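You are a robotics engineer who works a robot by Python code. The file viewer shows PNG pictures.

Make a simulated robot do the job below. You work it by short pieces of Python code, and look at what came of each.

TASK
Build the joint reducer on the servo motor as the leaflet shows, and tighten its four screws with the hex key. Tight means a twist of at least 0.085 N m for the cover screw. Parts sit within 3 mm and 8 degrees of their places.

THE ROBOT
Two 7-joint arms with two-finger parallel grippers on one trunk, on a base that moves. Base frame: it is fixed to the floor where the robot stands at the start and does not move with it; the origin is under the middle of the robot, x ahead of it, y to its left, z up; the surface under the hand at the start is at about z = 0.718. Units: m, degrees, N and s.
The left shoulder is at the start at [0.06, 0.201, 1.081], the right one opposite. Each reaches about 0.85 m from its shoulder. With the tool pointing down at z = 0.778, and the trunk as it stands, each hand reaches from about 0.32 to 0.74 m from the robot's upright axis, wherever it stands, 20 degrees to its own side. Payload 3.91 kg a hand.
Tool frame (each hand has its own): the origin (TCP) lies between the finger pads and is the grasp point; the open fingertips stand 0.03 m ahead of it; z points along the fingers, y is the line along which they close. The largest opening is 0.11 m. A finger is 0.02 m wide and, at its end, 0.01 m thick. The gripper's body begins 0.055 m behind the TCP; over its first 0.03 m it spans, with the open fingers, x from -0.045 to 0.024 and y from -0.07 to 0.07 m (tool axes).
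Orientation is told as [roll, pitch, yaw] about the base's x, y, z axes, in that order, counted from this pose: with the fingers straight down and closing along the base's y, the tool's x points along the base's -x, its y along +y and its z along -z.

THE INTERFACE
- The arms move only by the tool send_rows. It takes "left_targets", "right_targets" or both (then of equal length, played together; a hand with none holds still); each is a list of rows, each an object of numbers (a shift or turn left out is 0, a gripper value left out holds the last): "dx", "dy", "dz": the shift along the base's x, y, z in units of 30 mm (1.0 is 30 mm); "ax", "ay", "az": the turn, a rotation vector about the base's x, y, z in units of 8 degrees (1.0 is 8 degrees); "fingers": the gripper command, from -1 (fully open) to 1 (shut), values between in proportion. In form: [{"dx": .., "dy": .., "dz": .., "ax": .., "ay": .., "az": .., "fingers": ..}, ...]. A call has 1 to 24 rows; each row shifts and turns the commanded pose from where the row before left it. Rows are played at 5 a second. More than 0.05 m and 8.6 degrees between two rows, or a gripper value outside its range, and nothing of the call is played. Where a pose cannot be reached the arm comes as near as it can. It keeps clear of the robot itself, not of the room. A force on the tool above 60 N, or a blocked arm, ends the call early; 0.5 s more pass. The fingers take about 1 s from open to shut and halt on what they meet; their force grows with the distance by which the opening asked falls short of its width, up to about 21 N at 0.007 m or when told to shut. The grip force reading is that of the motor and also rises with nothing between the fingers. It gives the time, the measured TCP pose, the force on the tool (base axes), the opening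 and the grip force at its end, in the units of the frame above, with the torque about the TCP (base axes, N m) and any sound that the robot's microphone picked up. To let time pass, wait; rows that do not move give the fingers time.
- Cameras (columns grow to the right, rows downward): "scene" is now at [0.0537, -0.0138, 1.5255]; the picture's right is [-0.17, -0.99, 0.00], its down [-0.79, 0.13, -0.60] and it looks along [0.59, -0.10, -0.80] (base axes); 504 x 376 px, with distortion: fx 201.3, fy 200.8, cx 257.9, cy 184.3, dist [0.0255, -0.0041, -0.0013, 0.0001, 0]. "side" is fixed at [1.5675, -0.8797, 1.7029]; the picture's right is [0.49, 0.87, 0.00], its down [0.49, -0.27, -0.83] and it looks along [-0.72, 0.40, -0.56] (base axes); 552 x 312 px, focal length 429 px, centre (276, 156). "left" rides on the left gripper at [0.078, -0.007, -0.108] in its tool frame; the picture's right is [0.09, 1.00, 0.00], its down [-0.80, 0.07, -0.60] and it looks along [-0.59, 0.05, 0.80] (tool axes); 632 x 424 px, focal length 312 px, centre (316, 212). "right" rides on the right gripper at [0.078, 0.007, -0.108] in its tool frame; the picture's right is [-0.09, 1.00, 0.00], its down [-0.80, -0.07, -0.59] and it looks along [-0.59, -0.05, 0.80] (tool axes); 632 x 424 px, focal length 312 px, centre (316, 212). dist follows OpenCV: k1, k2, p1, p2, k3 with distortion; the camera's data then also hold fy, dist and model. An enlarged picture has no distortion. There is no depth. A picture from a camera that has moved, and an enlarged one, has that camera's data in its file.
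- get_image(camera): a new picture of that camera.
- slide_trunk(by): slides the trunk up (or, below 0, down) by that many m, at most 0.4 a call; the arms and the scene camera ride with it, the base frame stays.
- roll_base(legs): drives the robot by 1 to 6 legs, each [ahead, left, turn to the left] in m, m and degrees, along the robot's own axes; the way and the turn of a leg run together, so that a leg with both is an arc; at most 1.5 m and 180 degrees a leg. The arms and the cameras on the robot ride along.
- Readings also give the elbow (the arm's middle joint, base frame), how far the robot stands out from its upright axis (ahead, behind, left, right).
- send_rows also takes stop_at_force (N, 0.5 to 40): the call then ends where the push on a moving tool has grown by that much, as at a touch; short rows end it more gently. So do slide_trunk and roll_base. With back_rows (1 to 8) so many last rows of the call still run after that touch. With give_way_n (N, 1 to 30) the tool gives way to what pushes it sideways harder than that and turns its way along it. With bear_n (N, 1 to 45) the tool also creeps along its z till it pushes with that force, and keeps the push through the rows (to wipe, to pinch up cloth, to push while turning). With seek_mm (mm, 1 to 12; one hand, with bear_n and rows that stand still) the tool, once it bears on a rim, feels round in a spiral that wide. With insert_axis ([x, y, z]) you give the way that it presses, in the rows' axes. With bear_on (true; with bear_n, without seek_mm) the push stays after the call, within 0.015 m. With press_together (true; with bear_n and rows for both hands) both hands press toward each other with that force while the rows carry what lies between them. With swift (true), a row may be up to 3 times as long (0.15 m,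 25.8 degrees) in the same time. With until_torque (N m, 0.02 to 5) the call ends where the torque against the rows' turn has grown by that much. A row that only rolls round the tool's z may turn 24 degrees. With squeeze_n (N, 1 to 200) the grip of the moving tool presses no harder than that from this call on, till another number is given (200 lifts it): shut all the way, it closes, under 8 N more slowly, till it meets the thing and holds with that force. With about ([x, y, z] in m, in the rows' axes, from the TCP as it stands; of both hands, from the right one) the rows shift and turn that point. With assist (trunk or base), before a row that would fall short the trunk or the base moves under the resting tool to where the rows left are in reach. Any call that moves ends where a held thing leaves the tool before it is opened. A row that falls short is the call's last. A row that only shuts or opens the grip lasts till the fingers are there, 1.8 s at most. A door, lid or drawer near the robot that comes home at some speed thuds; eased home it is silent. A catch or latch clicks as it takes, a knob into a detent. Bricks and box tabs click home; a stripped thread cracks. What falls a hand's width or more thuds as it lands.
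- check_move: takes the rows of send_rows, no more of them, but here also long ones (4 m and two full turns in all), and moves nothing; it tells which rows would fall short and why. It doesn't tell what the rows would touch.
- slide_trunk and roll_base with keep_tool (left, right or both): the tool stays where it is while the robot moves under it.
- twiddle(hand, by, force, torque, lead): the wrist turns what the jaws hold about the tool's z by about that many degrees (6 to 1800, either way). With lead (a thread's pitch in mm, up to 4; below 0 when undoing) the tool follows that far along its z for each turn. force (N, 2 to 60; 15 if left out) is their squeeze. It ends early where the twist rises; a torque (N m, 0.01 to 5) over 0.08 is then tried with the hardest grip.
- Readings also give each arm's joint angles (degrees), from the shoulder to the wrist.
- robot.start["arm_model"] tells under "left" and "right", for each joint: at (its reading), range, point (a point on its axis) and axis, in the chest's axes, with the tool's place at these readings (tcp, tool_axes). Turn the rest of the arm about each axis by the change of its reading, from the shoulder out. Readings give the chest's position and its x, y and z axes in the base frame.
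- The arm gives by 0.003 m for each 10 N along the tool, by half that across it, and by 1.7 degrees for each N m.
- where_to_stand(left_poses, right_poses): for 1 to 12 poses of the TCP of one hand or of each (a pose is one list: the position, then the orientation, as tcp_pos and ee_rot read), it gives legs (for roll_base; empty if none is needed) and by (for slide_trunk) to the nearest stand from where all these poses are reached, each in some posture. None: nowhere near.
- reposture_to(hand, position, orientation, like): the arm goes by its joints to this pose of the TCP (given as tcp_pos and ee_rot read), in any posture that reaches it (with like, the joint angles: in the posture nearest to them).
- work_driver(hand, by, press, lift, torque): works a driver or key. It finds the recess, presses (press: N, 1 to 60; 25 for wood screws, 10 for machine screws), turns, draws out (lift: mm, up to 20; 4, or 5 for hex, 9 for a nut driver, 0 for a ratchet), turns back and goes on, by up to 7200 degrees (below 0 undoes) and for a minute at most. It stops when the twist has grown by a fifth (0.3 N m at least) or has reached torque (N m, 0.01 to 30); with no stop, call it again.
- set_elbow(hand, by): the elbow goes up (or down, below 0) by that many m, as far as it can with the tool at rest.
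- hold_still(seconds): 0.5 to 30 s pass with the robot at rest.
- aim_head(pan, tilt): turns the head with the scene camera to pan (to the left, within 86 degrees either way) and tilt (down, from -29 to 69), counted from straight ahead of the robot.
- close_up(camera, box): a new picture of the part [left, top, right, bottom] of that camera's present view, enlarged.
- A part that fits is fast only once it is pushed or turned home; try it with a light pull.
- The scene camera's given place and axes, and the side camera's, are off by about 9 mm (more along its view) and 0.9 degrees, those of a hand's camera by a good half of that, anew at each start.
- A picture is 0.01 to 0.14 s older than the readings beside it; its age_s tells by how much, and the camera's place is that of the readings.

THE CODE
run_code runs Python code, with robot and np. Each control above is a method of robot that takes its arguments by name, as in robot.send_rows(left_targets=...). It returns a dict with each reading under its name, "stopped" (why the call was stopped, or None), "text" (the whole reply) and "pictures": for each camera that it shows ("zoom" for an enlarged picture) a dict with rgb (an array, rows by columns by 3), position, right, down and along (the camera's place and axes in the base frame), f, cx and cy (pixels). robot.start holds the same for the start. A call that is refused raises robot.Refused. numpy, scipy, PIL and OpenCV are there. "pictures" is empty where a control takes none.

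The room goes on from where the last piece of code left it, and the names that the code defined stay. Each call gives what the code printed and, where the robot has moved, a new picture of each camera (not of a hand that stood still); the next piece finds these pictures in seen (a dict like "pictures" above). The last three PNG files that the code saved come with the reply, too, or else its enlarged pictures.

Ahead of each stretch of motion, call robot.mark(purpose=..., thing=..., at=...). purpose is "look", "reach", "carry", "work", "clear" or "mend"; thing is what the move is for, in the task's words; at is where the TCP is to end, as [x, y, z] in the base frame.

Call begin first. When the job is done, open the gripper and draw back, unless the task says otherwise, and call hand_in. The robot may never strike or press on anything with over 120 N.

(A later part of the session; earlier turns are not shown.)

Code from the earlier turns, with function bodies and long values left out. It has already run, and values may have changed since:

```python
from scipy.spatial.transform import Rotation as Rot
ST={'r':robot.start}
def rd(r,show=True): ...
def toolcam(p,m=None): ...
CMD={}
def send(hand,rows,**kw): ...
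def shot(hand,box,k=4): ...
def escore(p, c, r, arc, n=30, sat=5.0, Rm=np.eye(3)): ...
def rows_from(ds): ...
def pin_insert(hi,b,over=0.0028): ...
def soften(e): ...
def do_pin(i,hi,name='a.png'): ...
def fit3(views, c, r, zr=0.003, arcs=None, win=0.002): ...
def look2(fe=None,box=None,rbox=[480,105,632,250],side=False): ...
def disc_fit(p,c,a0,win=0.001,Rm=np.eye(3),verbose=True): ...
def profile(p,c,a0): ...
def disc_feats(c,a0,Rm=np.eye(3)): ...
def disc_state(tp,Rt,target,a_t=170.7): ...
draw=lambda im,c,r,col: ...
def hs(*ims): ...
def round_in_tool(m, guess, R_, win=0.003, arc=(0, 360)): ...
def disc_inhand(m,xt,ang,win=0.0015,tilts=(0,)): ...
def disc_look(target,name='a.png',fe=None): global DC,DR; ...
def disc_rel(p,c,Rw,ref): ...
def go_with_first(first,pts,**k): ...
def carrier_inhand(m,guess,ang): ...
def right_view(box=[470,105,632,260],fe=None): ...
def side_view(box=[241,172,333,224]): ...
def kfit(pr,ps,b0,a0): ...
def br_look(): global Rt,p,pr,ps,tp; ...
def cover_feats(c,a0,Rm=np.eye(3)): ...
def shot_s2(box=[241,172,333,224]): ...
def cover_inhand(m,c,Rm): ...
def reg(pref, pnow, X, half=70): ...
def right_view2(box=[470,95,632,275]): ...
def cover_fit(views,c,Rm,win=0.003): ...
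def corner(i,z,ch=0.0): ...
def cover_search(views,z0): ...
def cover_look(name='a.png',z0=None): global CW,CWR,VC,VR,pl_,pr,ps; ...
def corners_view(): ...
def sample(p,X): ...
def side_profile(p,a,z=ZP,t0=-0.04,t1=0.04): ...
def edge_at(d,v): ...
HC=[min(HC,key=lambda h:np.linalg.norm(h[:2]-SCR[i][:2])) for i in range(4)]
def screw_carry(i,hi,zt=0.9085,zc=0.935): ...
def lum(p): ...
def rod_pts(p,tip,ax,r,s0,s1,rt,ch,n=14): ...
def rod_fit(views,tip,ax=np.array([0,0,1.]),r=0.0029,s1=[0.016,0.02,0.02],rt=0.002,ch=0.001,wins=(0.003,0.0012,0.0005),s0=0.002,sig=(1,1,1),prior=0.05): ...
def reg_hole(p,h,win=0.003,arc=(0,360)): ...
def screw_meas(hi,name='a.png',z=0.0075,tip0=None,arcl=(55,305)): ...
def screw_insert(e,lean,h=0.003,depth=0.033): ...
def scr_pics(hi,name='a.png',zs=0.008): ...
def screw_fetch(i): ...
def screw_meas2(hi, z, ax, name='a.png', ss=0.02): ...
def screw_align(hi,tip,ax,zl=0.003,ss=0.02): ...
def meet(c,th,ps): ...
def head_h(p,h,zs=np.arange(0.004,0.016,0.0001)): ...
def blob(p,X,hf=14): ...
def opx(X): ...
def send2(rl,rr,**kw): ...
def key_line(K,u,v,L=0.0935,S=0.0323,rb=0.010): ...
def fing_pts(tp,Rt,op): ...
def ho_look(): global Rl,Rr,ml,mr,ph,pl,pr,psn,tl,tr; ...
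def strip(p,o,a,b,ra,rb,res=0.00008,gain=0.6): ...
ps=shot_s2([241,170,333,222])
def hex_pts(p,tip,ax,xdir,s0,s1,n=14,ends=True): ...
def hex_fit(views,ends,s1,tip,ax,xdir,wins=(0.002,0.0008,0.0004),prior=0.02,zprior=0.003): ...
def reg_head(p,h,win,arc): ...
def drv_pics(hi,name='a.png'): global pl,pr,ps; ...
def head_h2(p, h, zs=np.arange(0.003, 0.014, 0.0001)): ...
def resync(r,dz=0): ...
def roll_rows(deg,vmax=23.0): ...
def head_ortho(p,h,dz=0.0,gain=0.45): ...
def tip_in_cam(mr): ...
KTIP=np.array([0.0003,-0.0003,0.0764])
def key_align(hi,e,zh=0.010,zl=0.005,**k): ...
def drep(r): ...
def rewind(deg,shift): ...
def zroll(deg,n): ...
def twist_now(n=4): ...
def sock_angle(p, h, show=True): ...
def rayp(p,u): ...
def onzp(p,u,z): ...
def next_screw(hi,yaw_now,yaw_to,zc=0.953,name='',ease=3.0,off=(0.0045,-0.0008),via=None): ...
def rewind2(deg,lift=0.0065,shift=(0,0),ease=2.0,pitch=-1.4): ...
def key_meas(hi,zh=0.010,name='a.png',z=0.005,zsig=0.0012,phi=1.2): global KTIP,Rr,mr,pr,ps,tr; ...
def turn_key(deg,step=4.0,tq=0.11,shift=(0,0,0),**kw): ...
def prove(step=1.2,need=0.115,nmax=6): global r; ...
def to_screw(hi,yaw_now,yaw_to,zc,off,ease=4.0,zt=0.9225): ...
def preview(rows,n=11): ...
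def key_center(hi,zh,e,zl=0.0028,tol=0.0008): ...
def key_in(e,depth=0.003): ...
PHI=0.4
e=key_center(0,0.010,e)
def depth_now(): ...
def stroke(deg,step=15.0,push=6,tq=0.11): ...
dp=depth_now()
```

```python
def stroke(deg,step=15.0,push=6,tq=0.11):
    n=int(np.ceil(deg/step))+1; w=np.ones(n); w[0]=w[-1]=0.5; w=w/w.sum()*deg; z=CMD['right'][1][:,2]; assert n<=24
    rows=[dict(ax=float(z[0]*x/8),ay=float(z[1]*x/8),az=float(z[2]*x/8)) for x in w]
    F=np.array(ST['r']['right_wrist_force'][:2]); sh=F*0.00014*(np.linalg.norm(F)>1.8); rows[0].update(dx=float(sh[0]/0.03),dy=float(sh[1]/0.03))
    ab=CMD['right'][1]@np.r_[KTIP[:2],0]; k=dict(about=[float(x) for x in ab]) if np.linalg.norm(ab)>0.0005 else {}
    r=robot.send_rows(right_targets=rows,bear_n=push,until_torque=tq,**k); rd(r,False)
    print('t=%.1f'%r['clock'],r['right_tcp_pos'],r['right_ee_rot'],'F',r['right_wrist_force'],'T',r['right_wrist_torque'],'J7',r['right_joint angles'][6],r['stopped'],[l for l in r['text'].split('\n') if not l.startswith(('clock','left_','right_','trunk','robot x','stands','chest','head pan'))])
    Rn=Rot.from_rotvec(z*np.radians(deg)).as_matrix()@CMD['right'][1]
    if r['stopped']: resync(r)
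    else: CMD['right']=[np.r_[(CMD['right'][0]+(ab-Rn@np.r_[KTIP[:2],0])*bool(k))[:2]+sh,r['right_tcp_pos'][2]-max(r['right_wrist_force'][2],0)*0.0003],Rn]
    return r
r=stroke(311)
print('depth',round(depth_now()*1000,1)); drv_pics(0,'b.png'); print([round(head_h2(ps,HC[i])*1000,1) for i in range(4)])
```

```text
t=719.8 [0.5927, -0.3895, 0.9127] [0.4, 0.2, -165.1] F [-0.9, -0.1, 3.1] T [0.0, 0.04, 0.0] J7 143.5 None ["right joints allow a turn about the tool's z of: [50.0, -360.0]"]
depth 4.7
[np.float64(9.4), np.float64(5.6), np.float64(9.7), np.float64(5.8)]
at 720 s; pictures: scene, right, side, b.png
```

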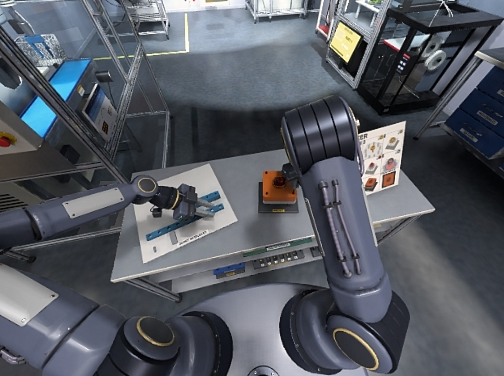

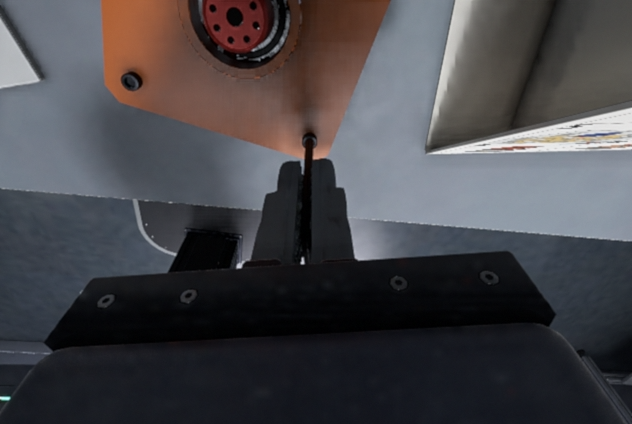

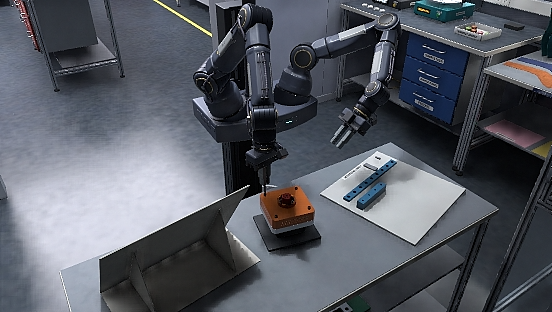

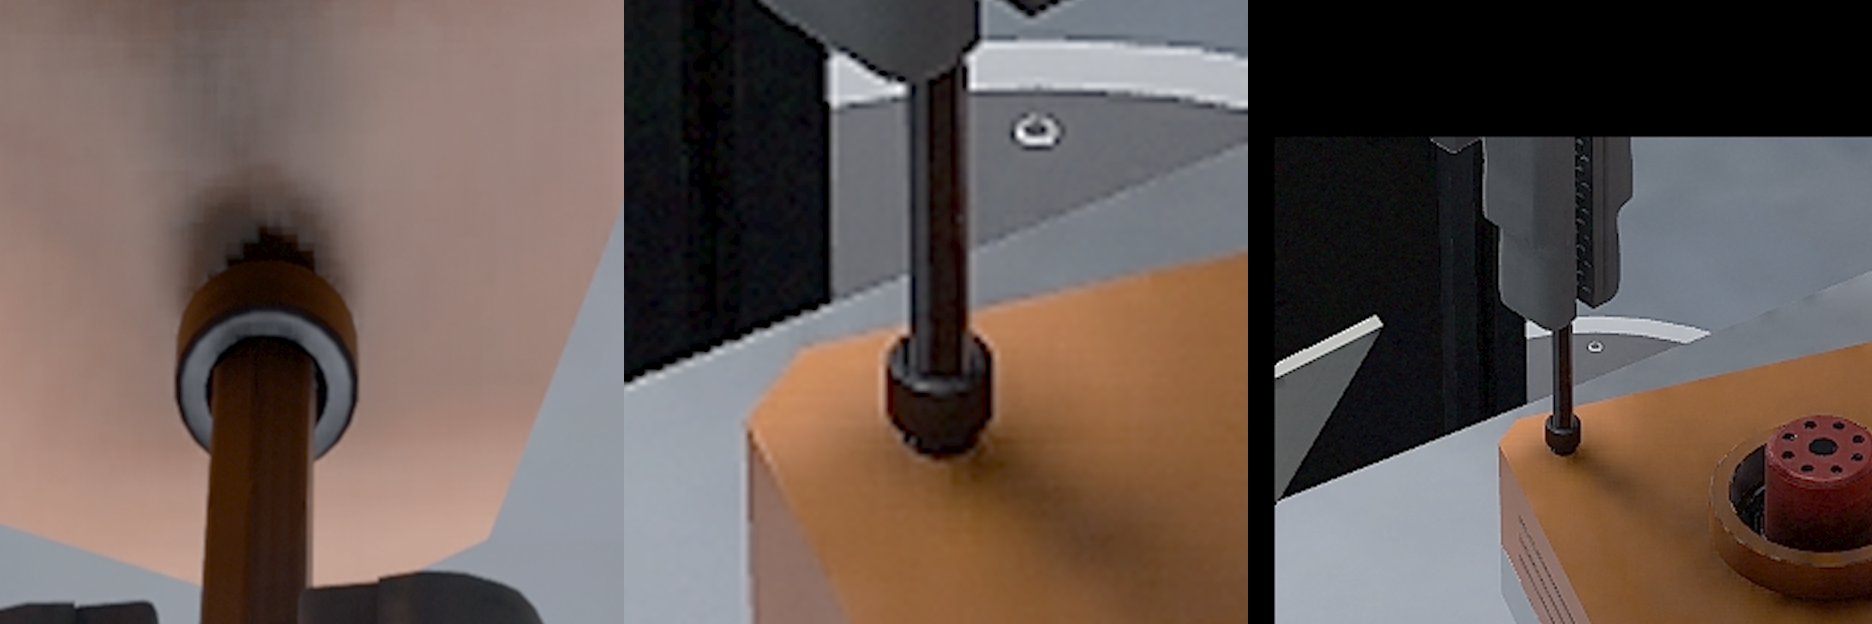

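```python
def rewind3(deg,lift=0.0075,ease=2.0):
    F=np.array(ST['r']['right_wrist_force']); p0,R0=CMD['right'][0].copy(),CMD['right'][1].copy(); z=R0[:,2]
    first=zroll(-ease,1); first[0]=dict(first[0],dz=0.002/0.03); lift2=lift+max(F[2],0)*0.0003-0.002
    rows=first+rows_from([[0,0,lift2]]); rest=deg-ease; n=int(np.ceil(rest/23.5))+1; w=np.ones(n); w[0]=w[-1]=0.5; w=w/w.sum()*rest
    rows+=[dict(ax=float(-z[0]*x/8),ay=float(-z[1]*x/8),az=float(-z[2]*x/8)) for x in w]
    return send('right',rows+[dict()])
r=rewind3(365); print(r['right_joint angles'])
e=key_meas(0,zh=0.0093,z=0.004,zsig=0.002,phi=0)
```

```text
t=724.3 right cmd [ 0.5928 -0.3893  0.9202] tcp-cmd [ 0.9 -1.4 -1.3]  rot [0.0, 0.0, -160.2] F [0.2, 0.4, -0.2] T [-0.01, -0.05, -0.05] open 0.0046 20.8 | stopped: None
    ["right joints allow a turn about the tool's z of: [360.0, -10.0]"]
[20.7, 42.6, 29.7, 94.2, -48.0, 58.9, -167.3]
tip in tool [-0.3  -0.15 76.4 ] side reg [0.  0.4] tip-head [-0.56 -0.04  2.45] rpy [  -0.1     0.01 -160.06]
at 724 s; pictures: scene, right, side, a.png
```

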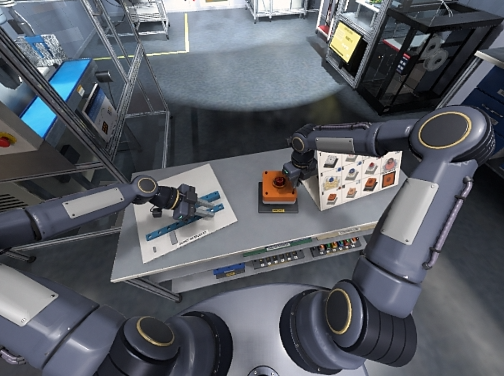

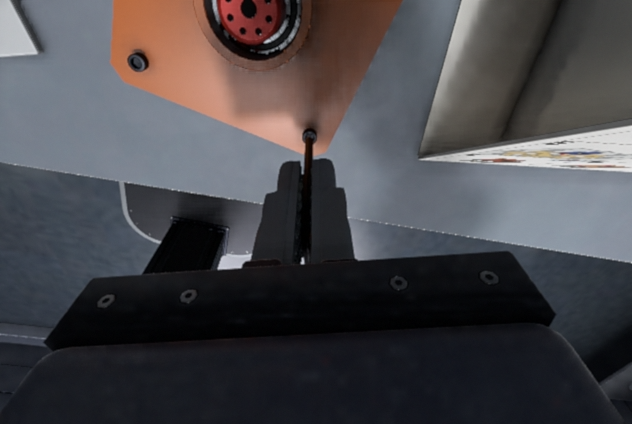

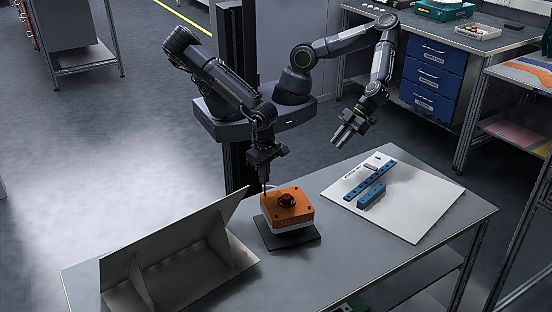

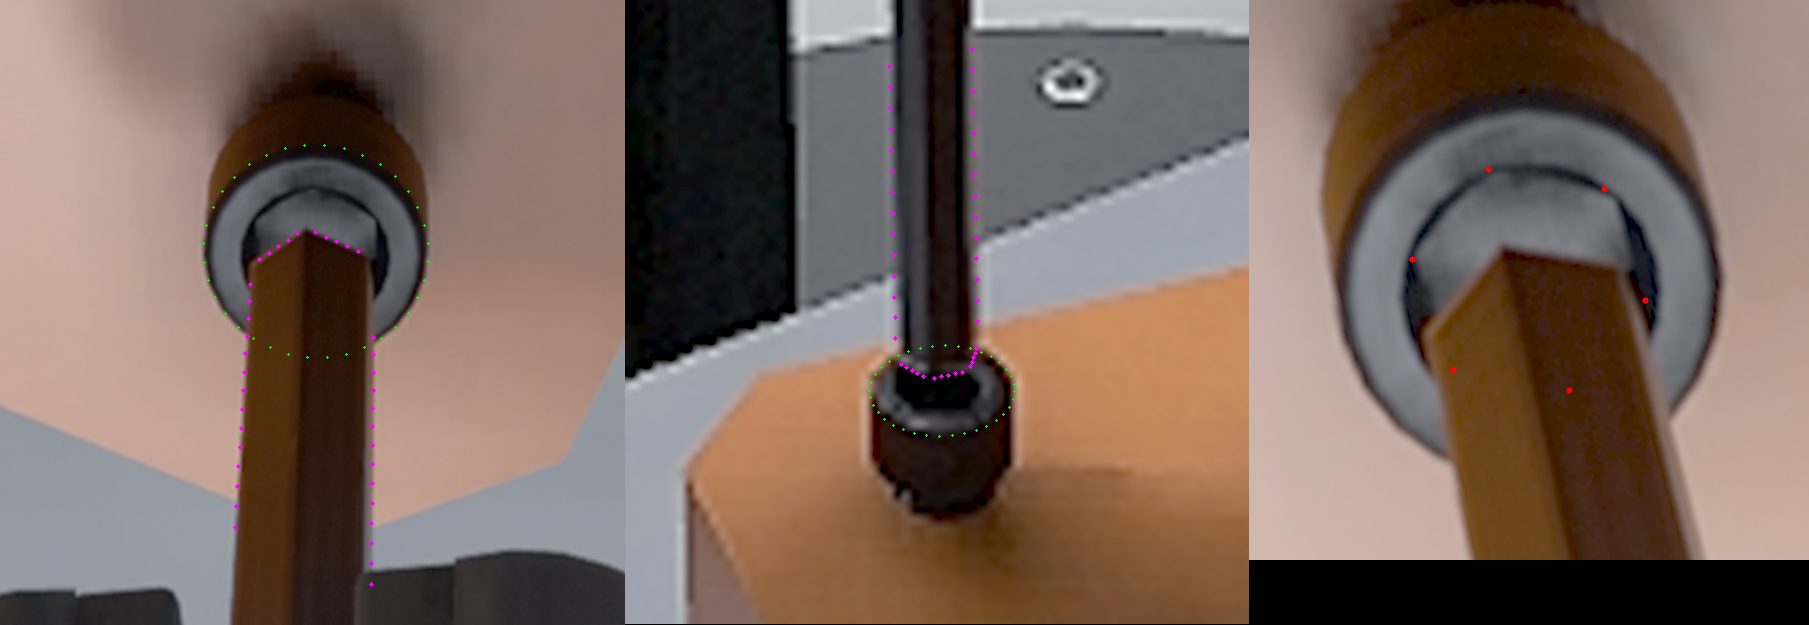

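```python
def engage(e):
    global r
    r,s=key_in(e); dp=depth_now(); print('depth',round(dp*1000,1)); used=0
    for k in range(2):
        if dp>0.0021: break
        assert dp>-0.0002, 'on the rim'
        r=stroke(12,step=2.5,push=7); used+=12; dp=depth_now(); print('depth',round(dp*1000,1))
    assert dp>0.0021, 'not in'
    return used
u_=engage(np.array([-0.0003,0,0.0032]))
r=stroke(372-u_,step=17.5)
drv_pics(0,'b.png'); print([round(head_h2(ps,HC[i])*1000,1) for i in range(4)])
```

```text
t=726.1 right cmd [ 0.5931 -0.3893  0.9128] tcp-cmd [ 0.1 -1.7 -0.8]  rot [0.2, 0.0, -160.2] F [0.2, -0.2, 4.9] T [-0.05, -0.04, 0.02] open 0.0046 20.7 | stopped: None
    ["right joints allow a turn about the tool's z of: [360.0, -10.0]"]
below the top by about 3.7
depth 3.3
t=731.1 [0.5947, -0.3896, 0.9124] [0.1, -0.1, -172.2] F [-0.5, -1.2, 6.7] T [-0.05, -0.01, 0.03] J7 147.8 None ["right joints allow a turn about the tool's z of: [50.0, -360.0]"]
[np.float64(8.4), np.float64(5.6), np.float64(9.7), np.float64(5.8)]
at 731 s; pictures: scene, right, side, b.png
```

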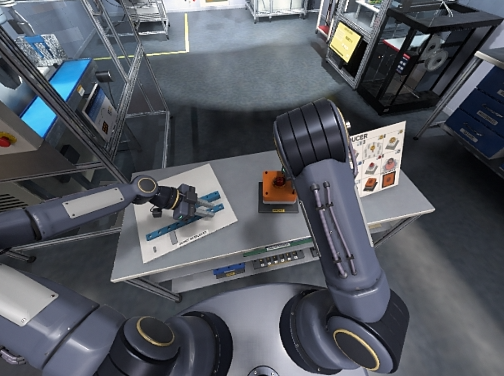

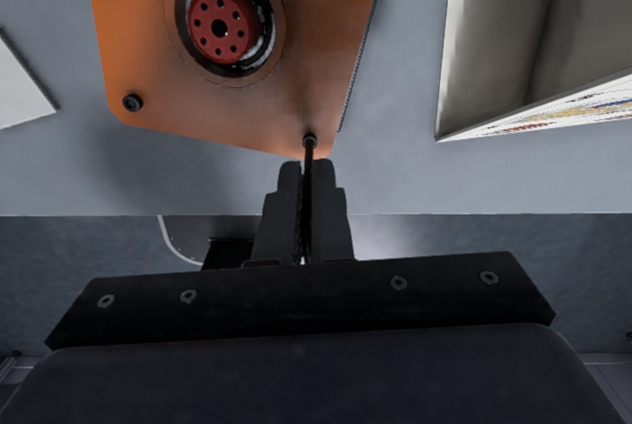

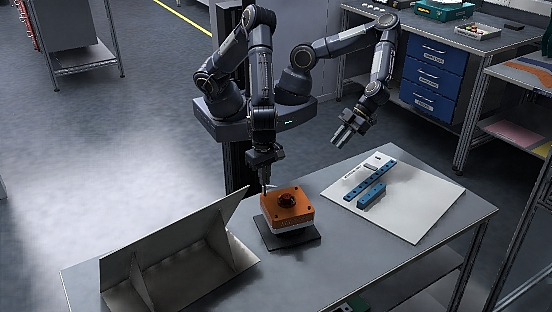

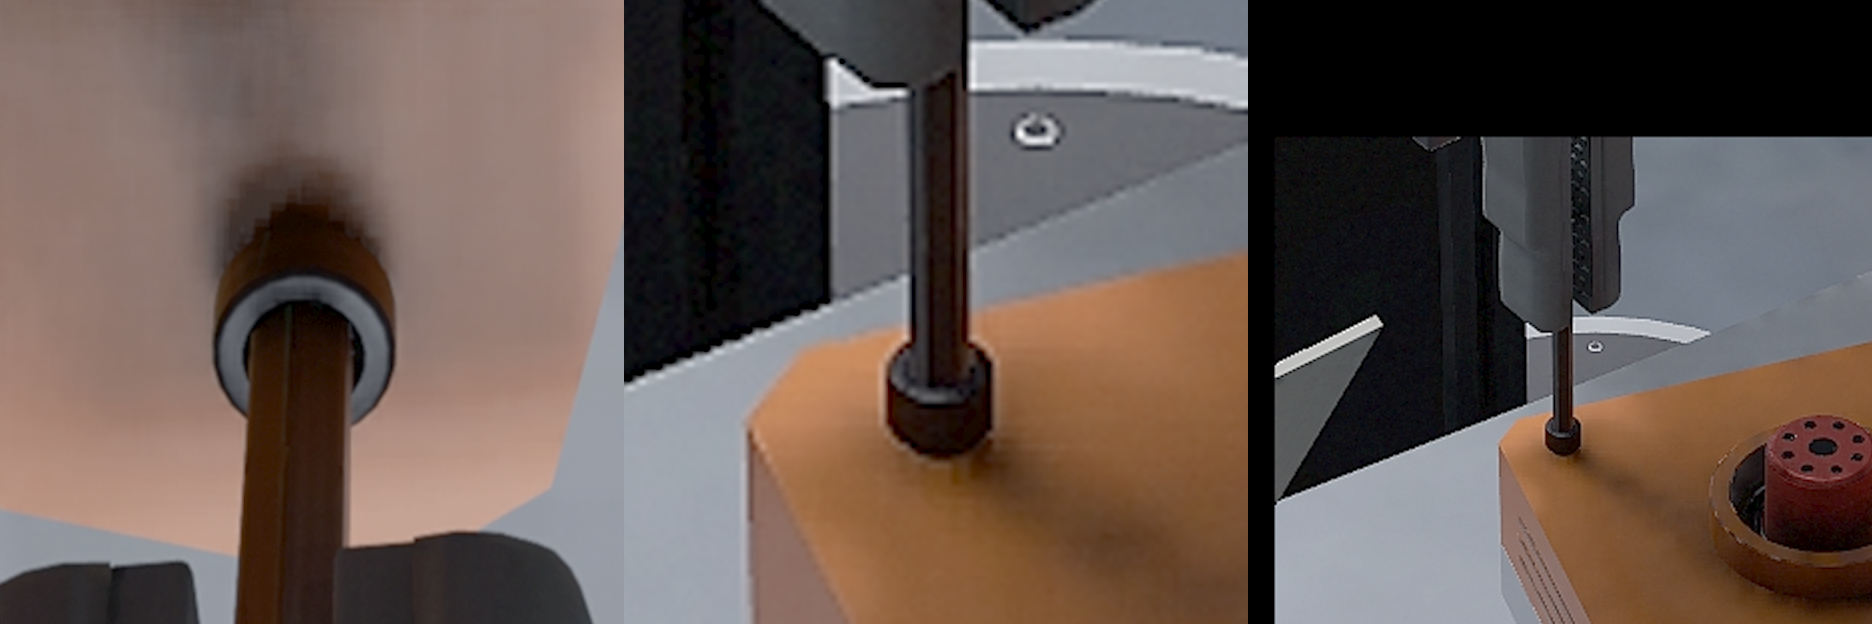

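```python
robot.mark(purpose='work',thing='near right screw',at=[0.5947,-0.3896,0.910])
r=rewind3(365)
e=key_meas(0,zh=0.0084,z=0.004,zsig=0.002,phi=0)
print(r['right_joint angles'],r['right_ee_rot'])
```

```text
t=735.3 right cmd [ 0.5931 -0.3893  0.9199] tcp-cmd [ 0.1  0.1 -0.8]  rot [0.2, 0.3, -167.3] F [-0.1, 0.1, 0.1] T [0.01, -0.01, 0.03] open 0.0046 20.7 | stopped: None
    ["right joints allow a turn about the tool's z of: [360.0, -20.0]"]
tip in tool [-0.65 -0.15 76.4 ] side reg [0.  0.6] tip-head [0.18 0.83 4.65] rpy [   0.19    0.03 -167.19]
[18.8, 42.0, 27.3, 94.4, -46.8, 57.8, -160.6] [0.2, 0.3, -167.3]
at 735 s; pictures: scene, right, side, a.png
```

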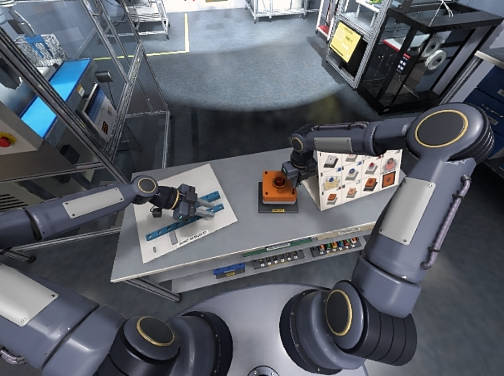

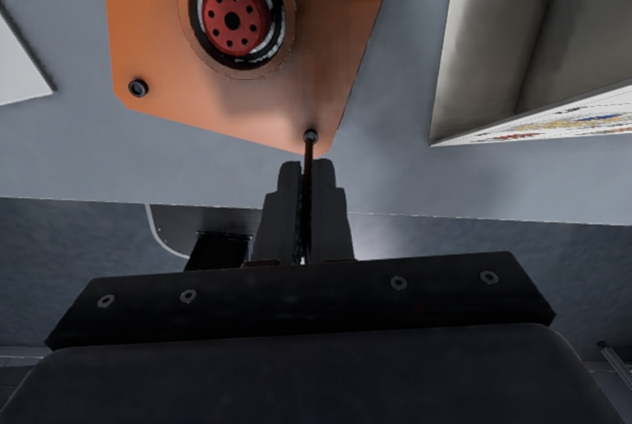

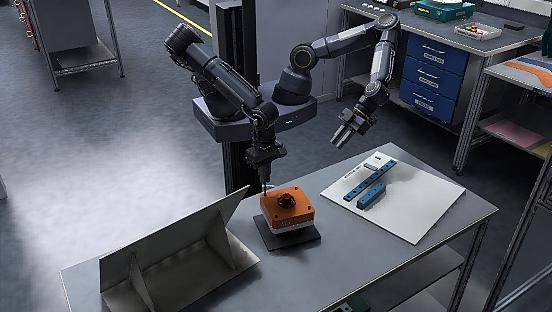

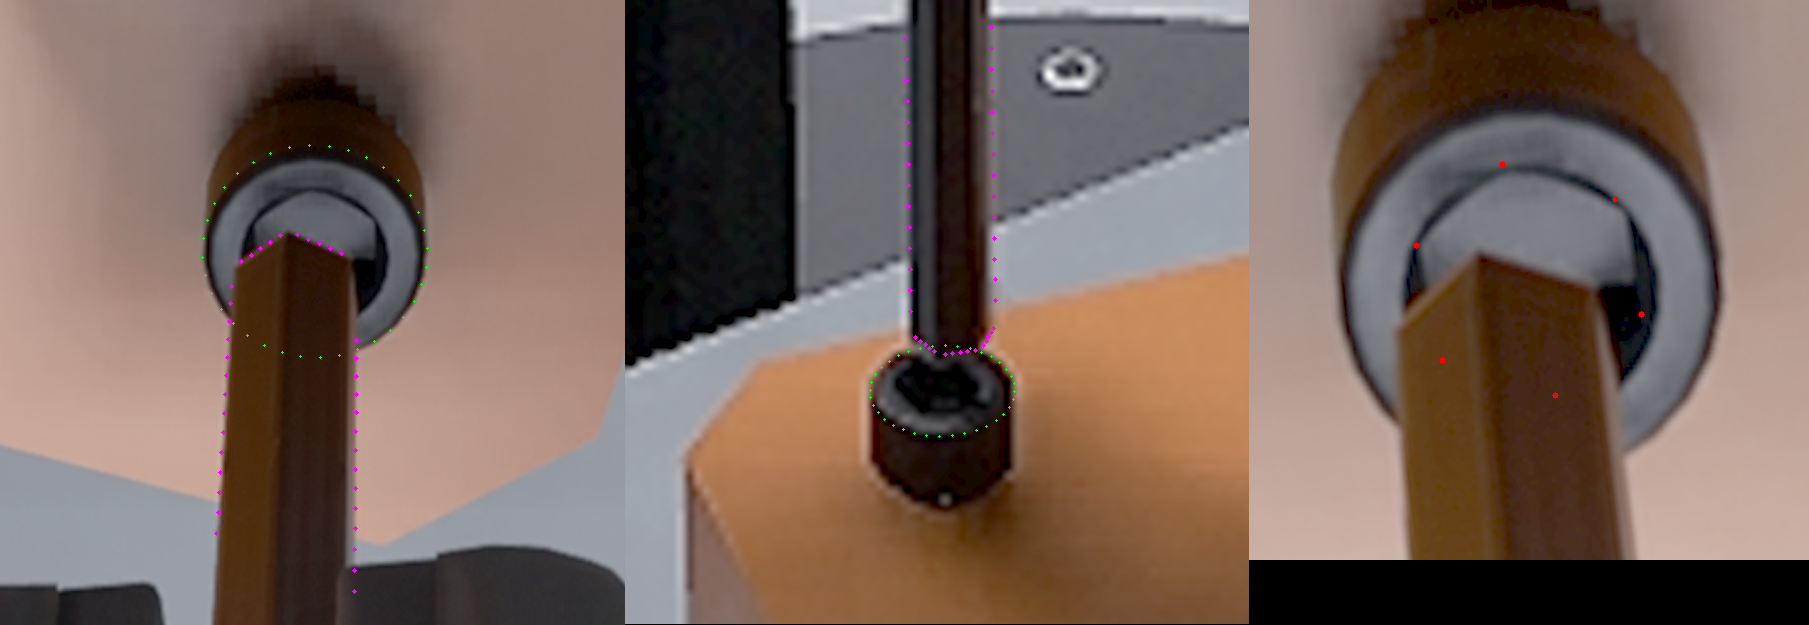

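```python
u_=engage(e)
r=stroke(365-u_,step=17.5)
drv_pics(0,'b.png'); print(head_h2(ps,HC[0]))
```

```text
t=737.5 right cmd [ 0.5929 -0.39    0.911 ] tcp-cmd [ 0.2 -1.   0.7]  rot [0.4, 0.4, -167.0] F [1.3, -1.1, -0.2] T [-0.06, -0.07, -0.02] open 0.0046 20.9 | stopped: stopped in row 8 (right hand): the force on the tool changed by as much as was asked; the commanded pose now lies on the row's line, as far along as the tool got
    ["right joints allow a turn about the tool's z of: [360.0, -20.0]", "stopped in row 8 (right hand): the force on the tool changed by as much as was asked; the commanded pose now lies on the row's line, as far along as the tool got"]
below the top by about 2.8
depth 3.3
t=742.2 [0.5933, -0.3906, 0.9119] [0.0, 0.3, -171.9] F [0.5, -0.6, 3.3] T [-0.07, 0.0, 0.01] J7 146.5 None ["right joints allow a turn about the tool's z of: [50.0, -360.0]"]
0.007499999999999992
at 742 s; pictures: scene, right, side, b.png
```

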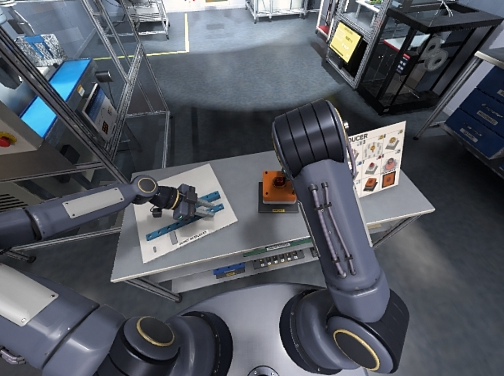

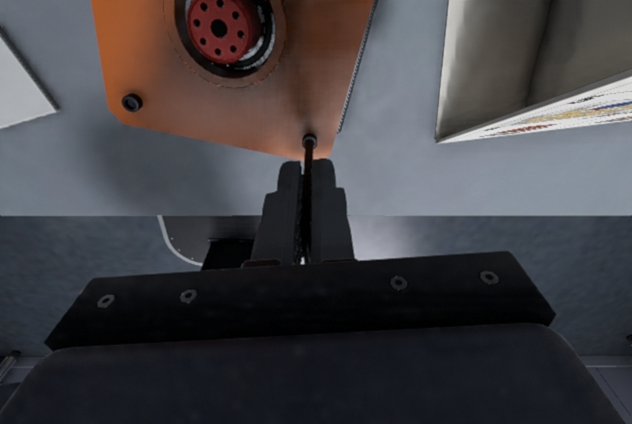

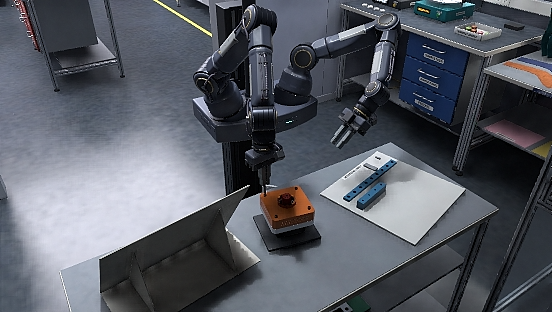

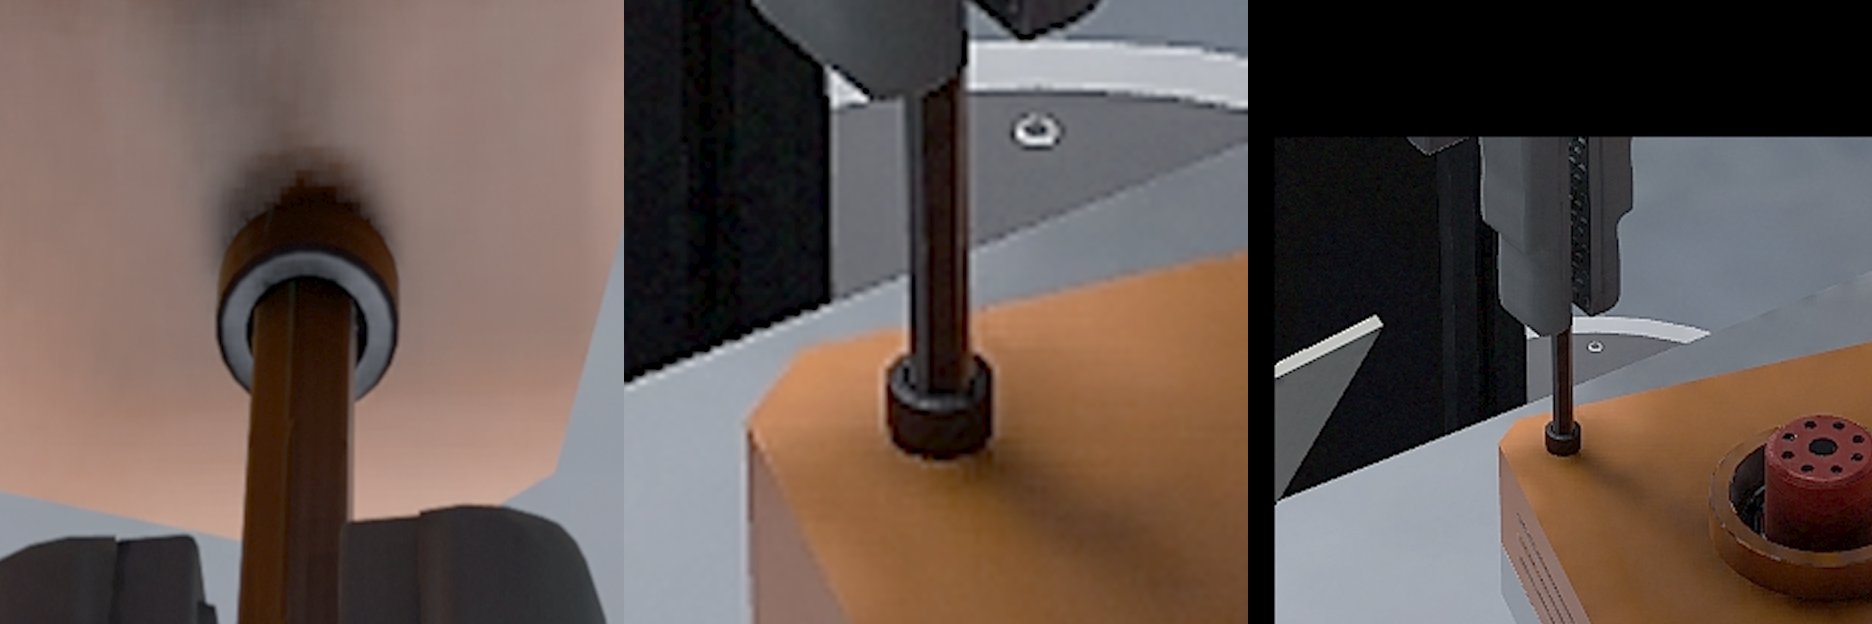

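```python
r=rewind3(365)
e=key_meas(0,zh=0.0075,z=0.004,zsig=0.002,phi=0)
print(r['right_joint angles'],r['right_ee_rot'])
```

```text
t=746.6 right cmd [ 0.5931 -0.3911  0.9194] tcp-cmd [ 0.5 -0.3 -1.7]  rot [0.1, 0.7, -166.8] F [-0.9, -0.1, -2.0] T [0.03, 0.0, 0.01] open 0.0046 20.5 | stopped: None
    ["right joints allow a turn about the tool's z of: [360.0, -20.0]"]
tip in tool [-0.7  -0.15 76.4 ] side reg [0.  0.7] tip-head [ 0.31 -0.38  4.5 ] rpy [   0.06    0.6  -166.89]
[18.9, 41.7, 26.9, 94.8, -46.6, 56.9, -161.2] [0.1, 0.7, -166.8]
at 747 s; pictures: scene, right, side, a.png
```

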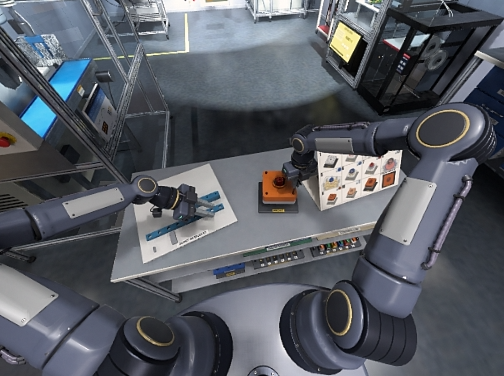

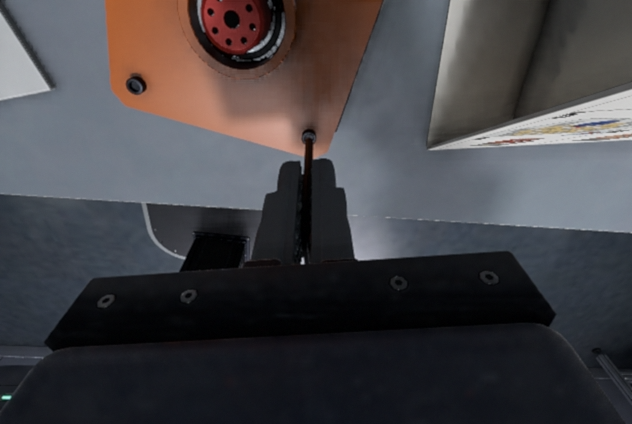

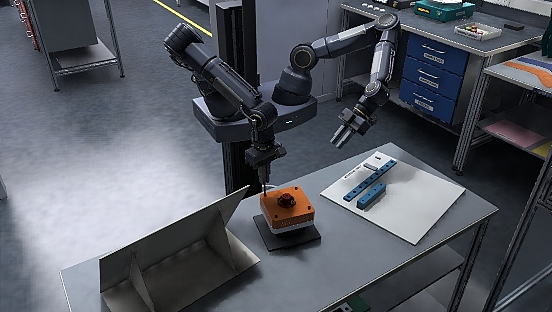

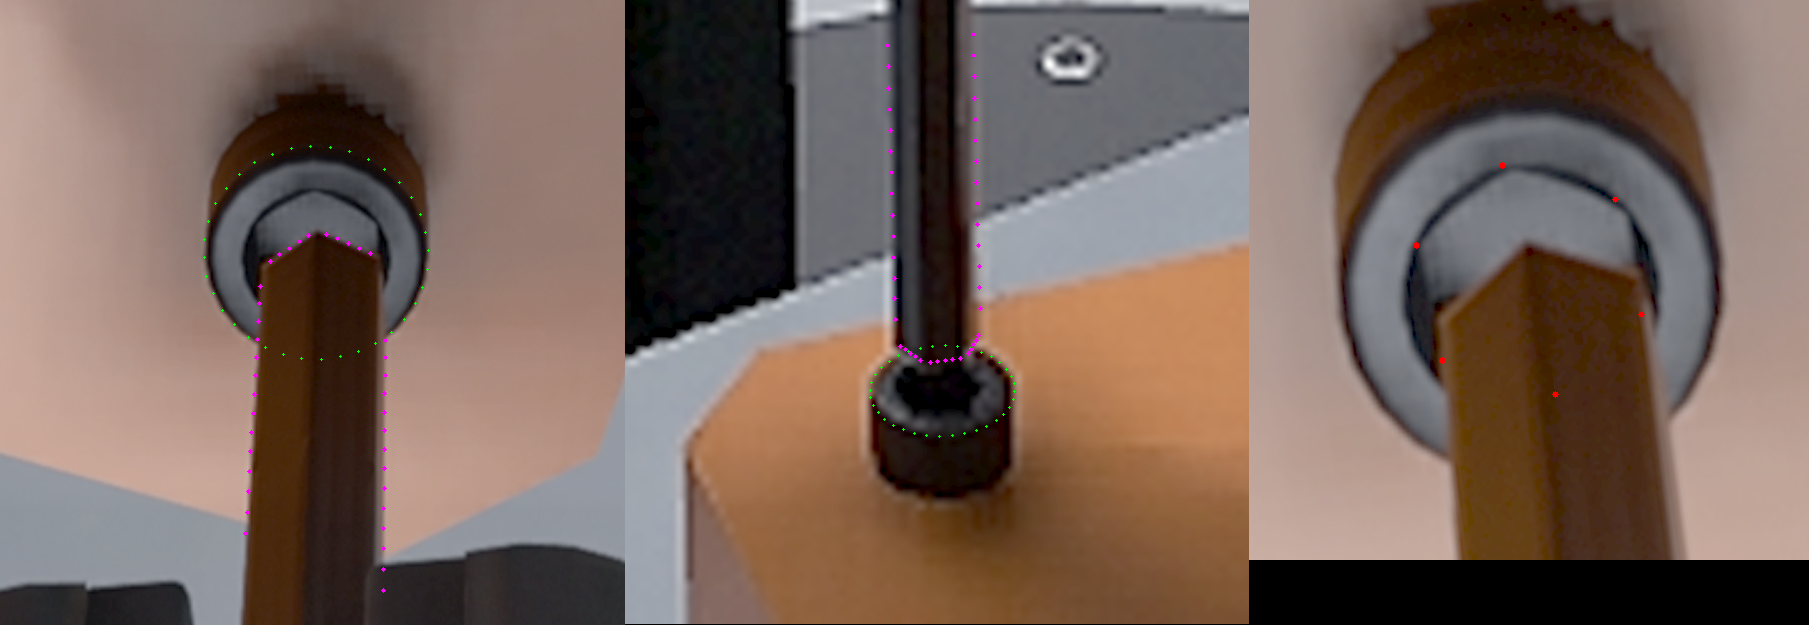

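```python
u_=engage(e)
r=stroke(365-u_,step=17.5)
drv_pics(0,'b.png'); print(head_h2(ps,HC[0]))
```

```text
t=748.7 right cmd [ 0.5928 -0.3908  0.9107] tcp-cmd [-0.  -0.3 -0.6]  rot [0.2, 0.7, -167.1] F [0.3, -1.2, 0.5] T [-0.06, -0.02, 0.01] open 0.0046 21.4 | stopped: stopped in row 8 (right hand): the force on the tool changed by as much as was asked; the commanded pose now lies on the row's line, as far along as the tool got
    ["right joints allow a turn about the tool's z of: [360.0, -20.0]", "stopped in row 8 (right hand): the force on the tool changed by as much as was asked; the commanded pose now lies on the row's line, as far along as the tool got"]
below the top by about 3.1
depth 3.2
t=753.5 [0.5939, -0.3913, 0.9094] [0.1, 0.6, -172.0] F [-0.1, 0.2, 3.9] T [0.04, -0.01, -0.01] J7 145.9 None ["right joints allow a turn about the tool's z of: [50.0, -360.0]"]
0.006199999999999995
at 754 s; pictures: scene, right, side, b.png
```

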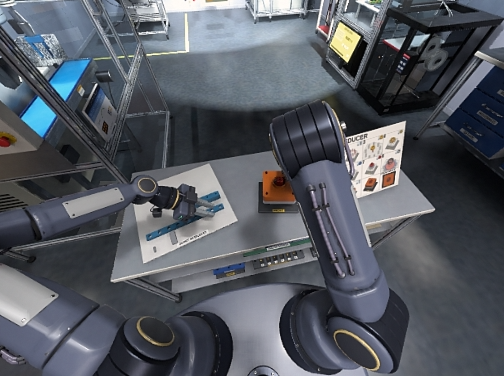

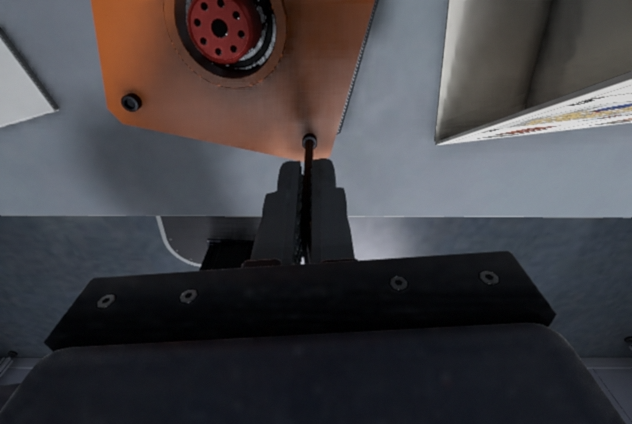

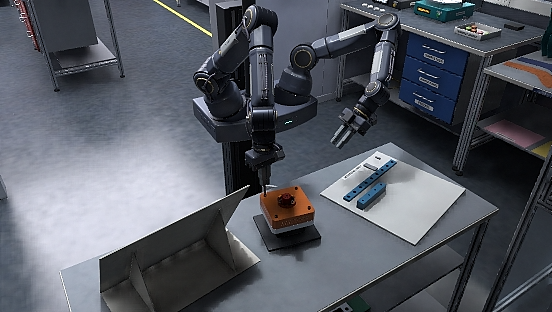

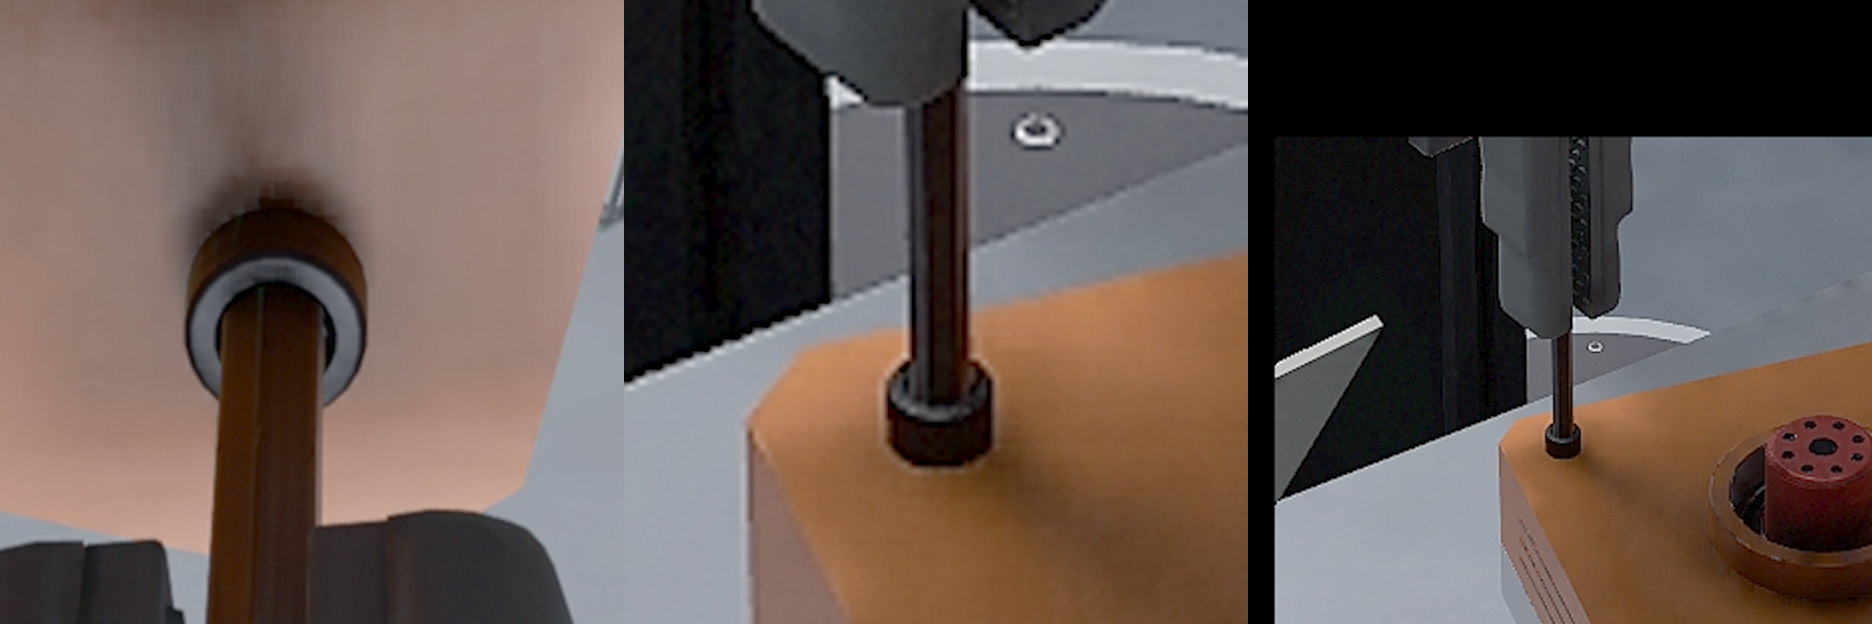

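```python
r=rewind3(305)
e=key_meas(0,zh=0.0064,z=0.004,zsig=0.002,phi=0)
print(r['right_joint angles'],r['right_ee_rot'])
```

```text
t=757.3 right cmd [ 0.5928 -0.3912  0.9169] tcp-cmd [-0.3 -0.   0.2]  rot [-0.6, 0.5, 132.9] F [0.4, -0.3, -0.4] T [0.01, -0.02, 0.01] open 0.0046 21.1 | stopped: None
    ["right joints allow a turn about the tool's z of: [350.0, -80.0]"]
tip in tool [-0.85 -0.15 76.4 ] side reg [0.  0.6] tip-head [ 0.49 -0.38  3.95] rpy [ -0.67   0.34 132.95]
[10.6, 39.8, 14.6, 94.8, -38.1, 52.4, -106.8] [-0.6, 0.5, 132.9]
at 757 s; pictures: scene, right, side, a.png
```

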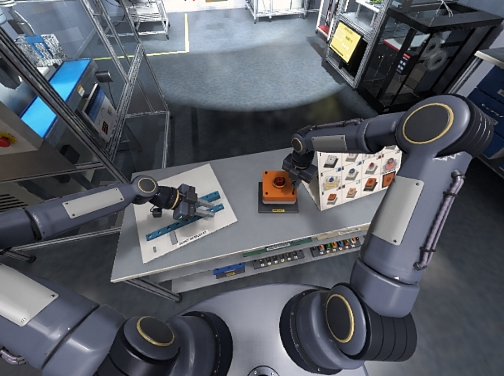

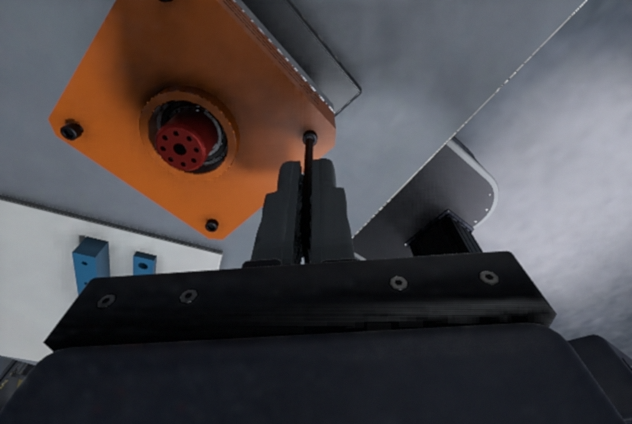

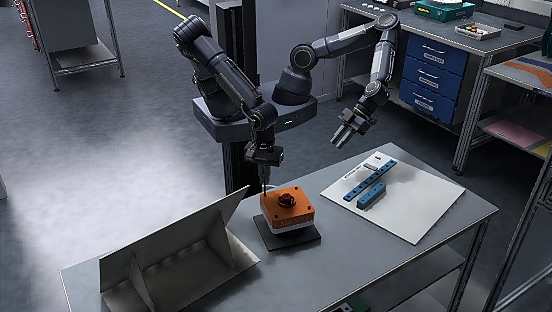

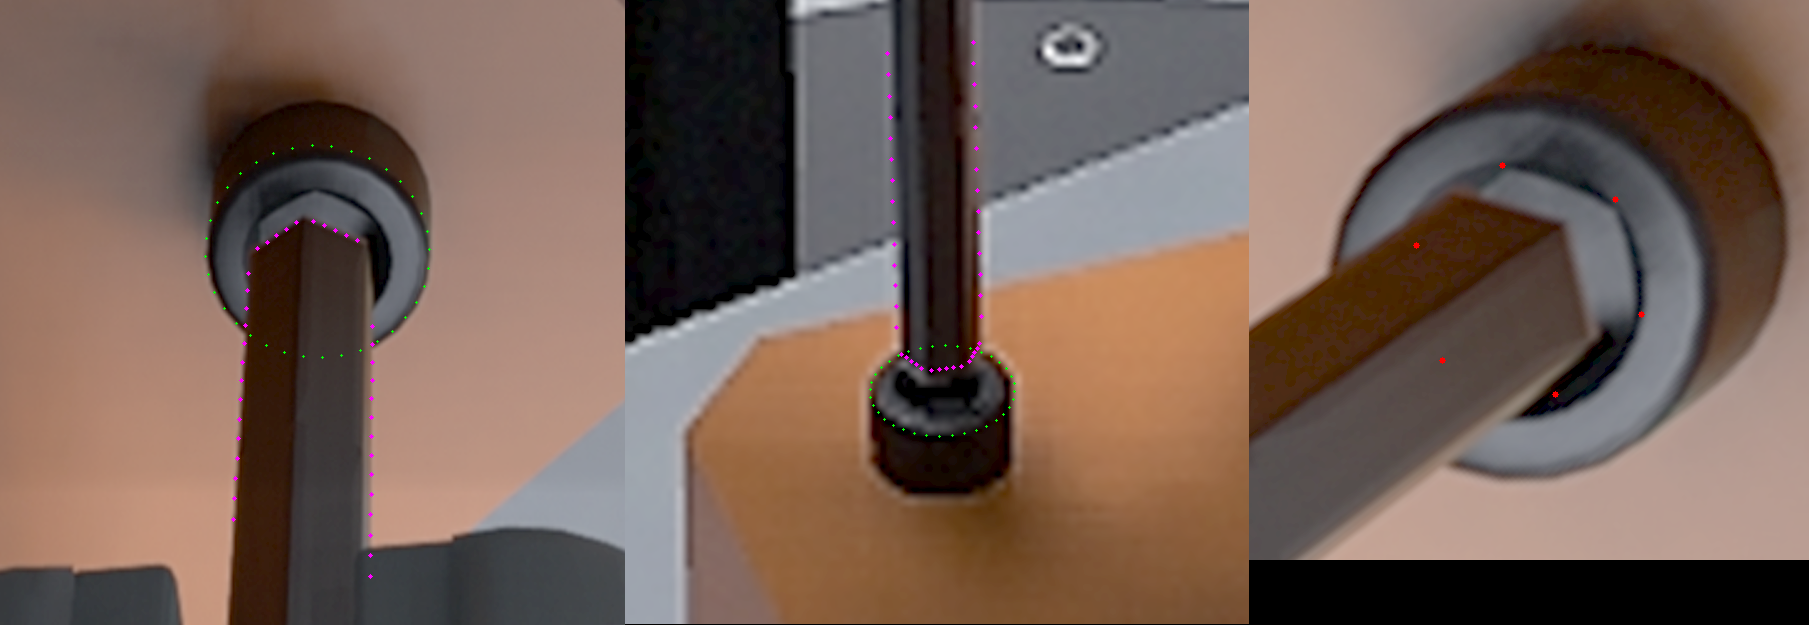

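```python
u_=engage(e)
r=stroke(80,step=3.5,push=6)
drv_pics(0,'b.png'); print(head_h2(ps,HC[0]))
```

```text
t=759.1 right cmd [ 0.5924 -0.3909  0.9088] tcp-cmd [-0.1  1.1  1.1]  rot [-0.6, 0.7, 132.8] F [1.6, 0.1, 3.5] T [-0.08, -0.07, 0.01] open 0.0046 21.2 | stopped: None
    ["right joints allow a turn about the tool's z of: [350.0, -80.0]"]
below the top by about 3.3
depth 3.1
t=762.9 [0.5923, -0.3897, 0.9097] [-1.0, -0.1, 84.9] F [1.2, 1.2, -1.3] T [0.1, -0.04, 0.02] J7 -63.7 stopped in row 15 (right hand): the torque grew by the amount asked; the commanded pose is now the measured one ["right joints allow a turn about the tool's z of: [300.0, -130.0]", 'stopped in row 15 (right hand): the torque grew by the amount asked; the commanded pose is now the measured one']
0.006099999999999994
at 763 s; pictures: scene, right, side, b.png
```

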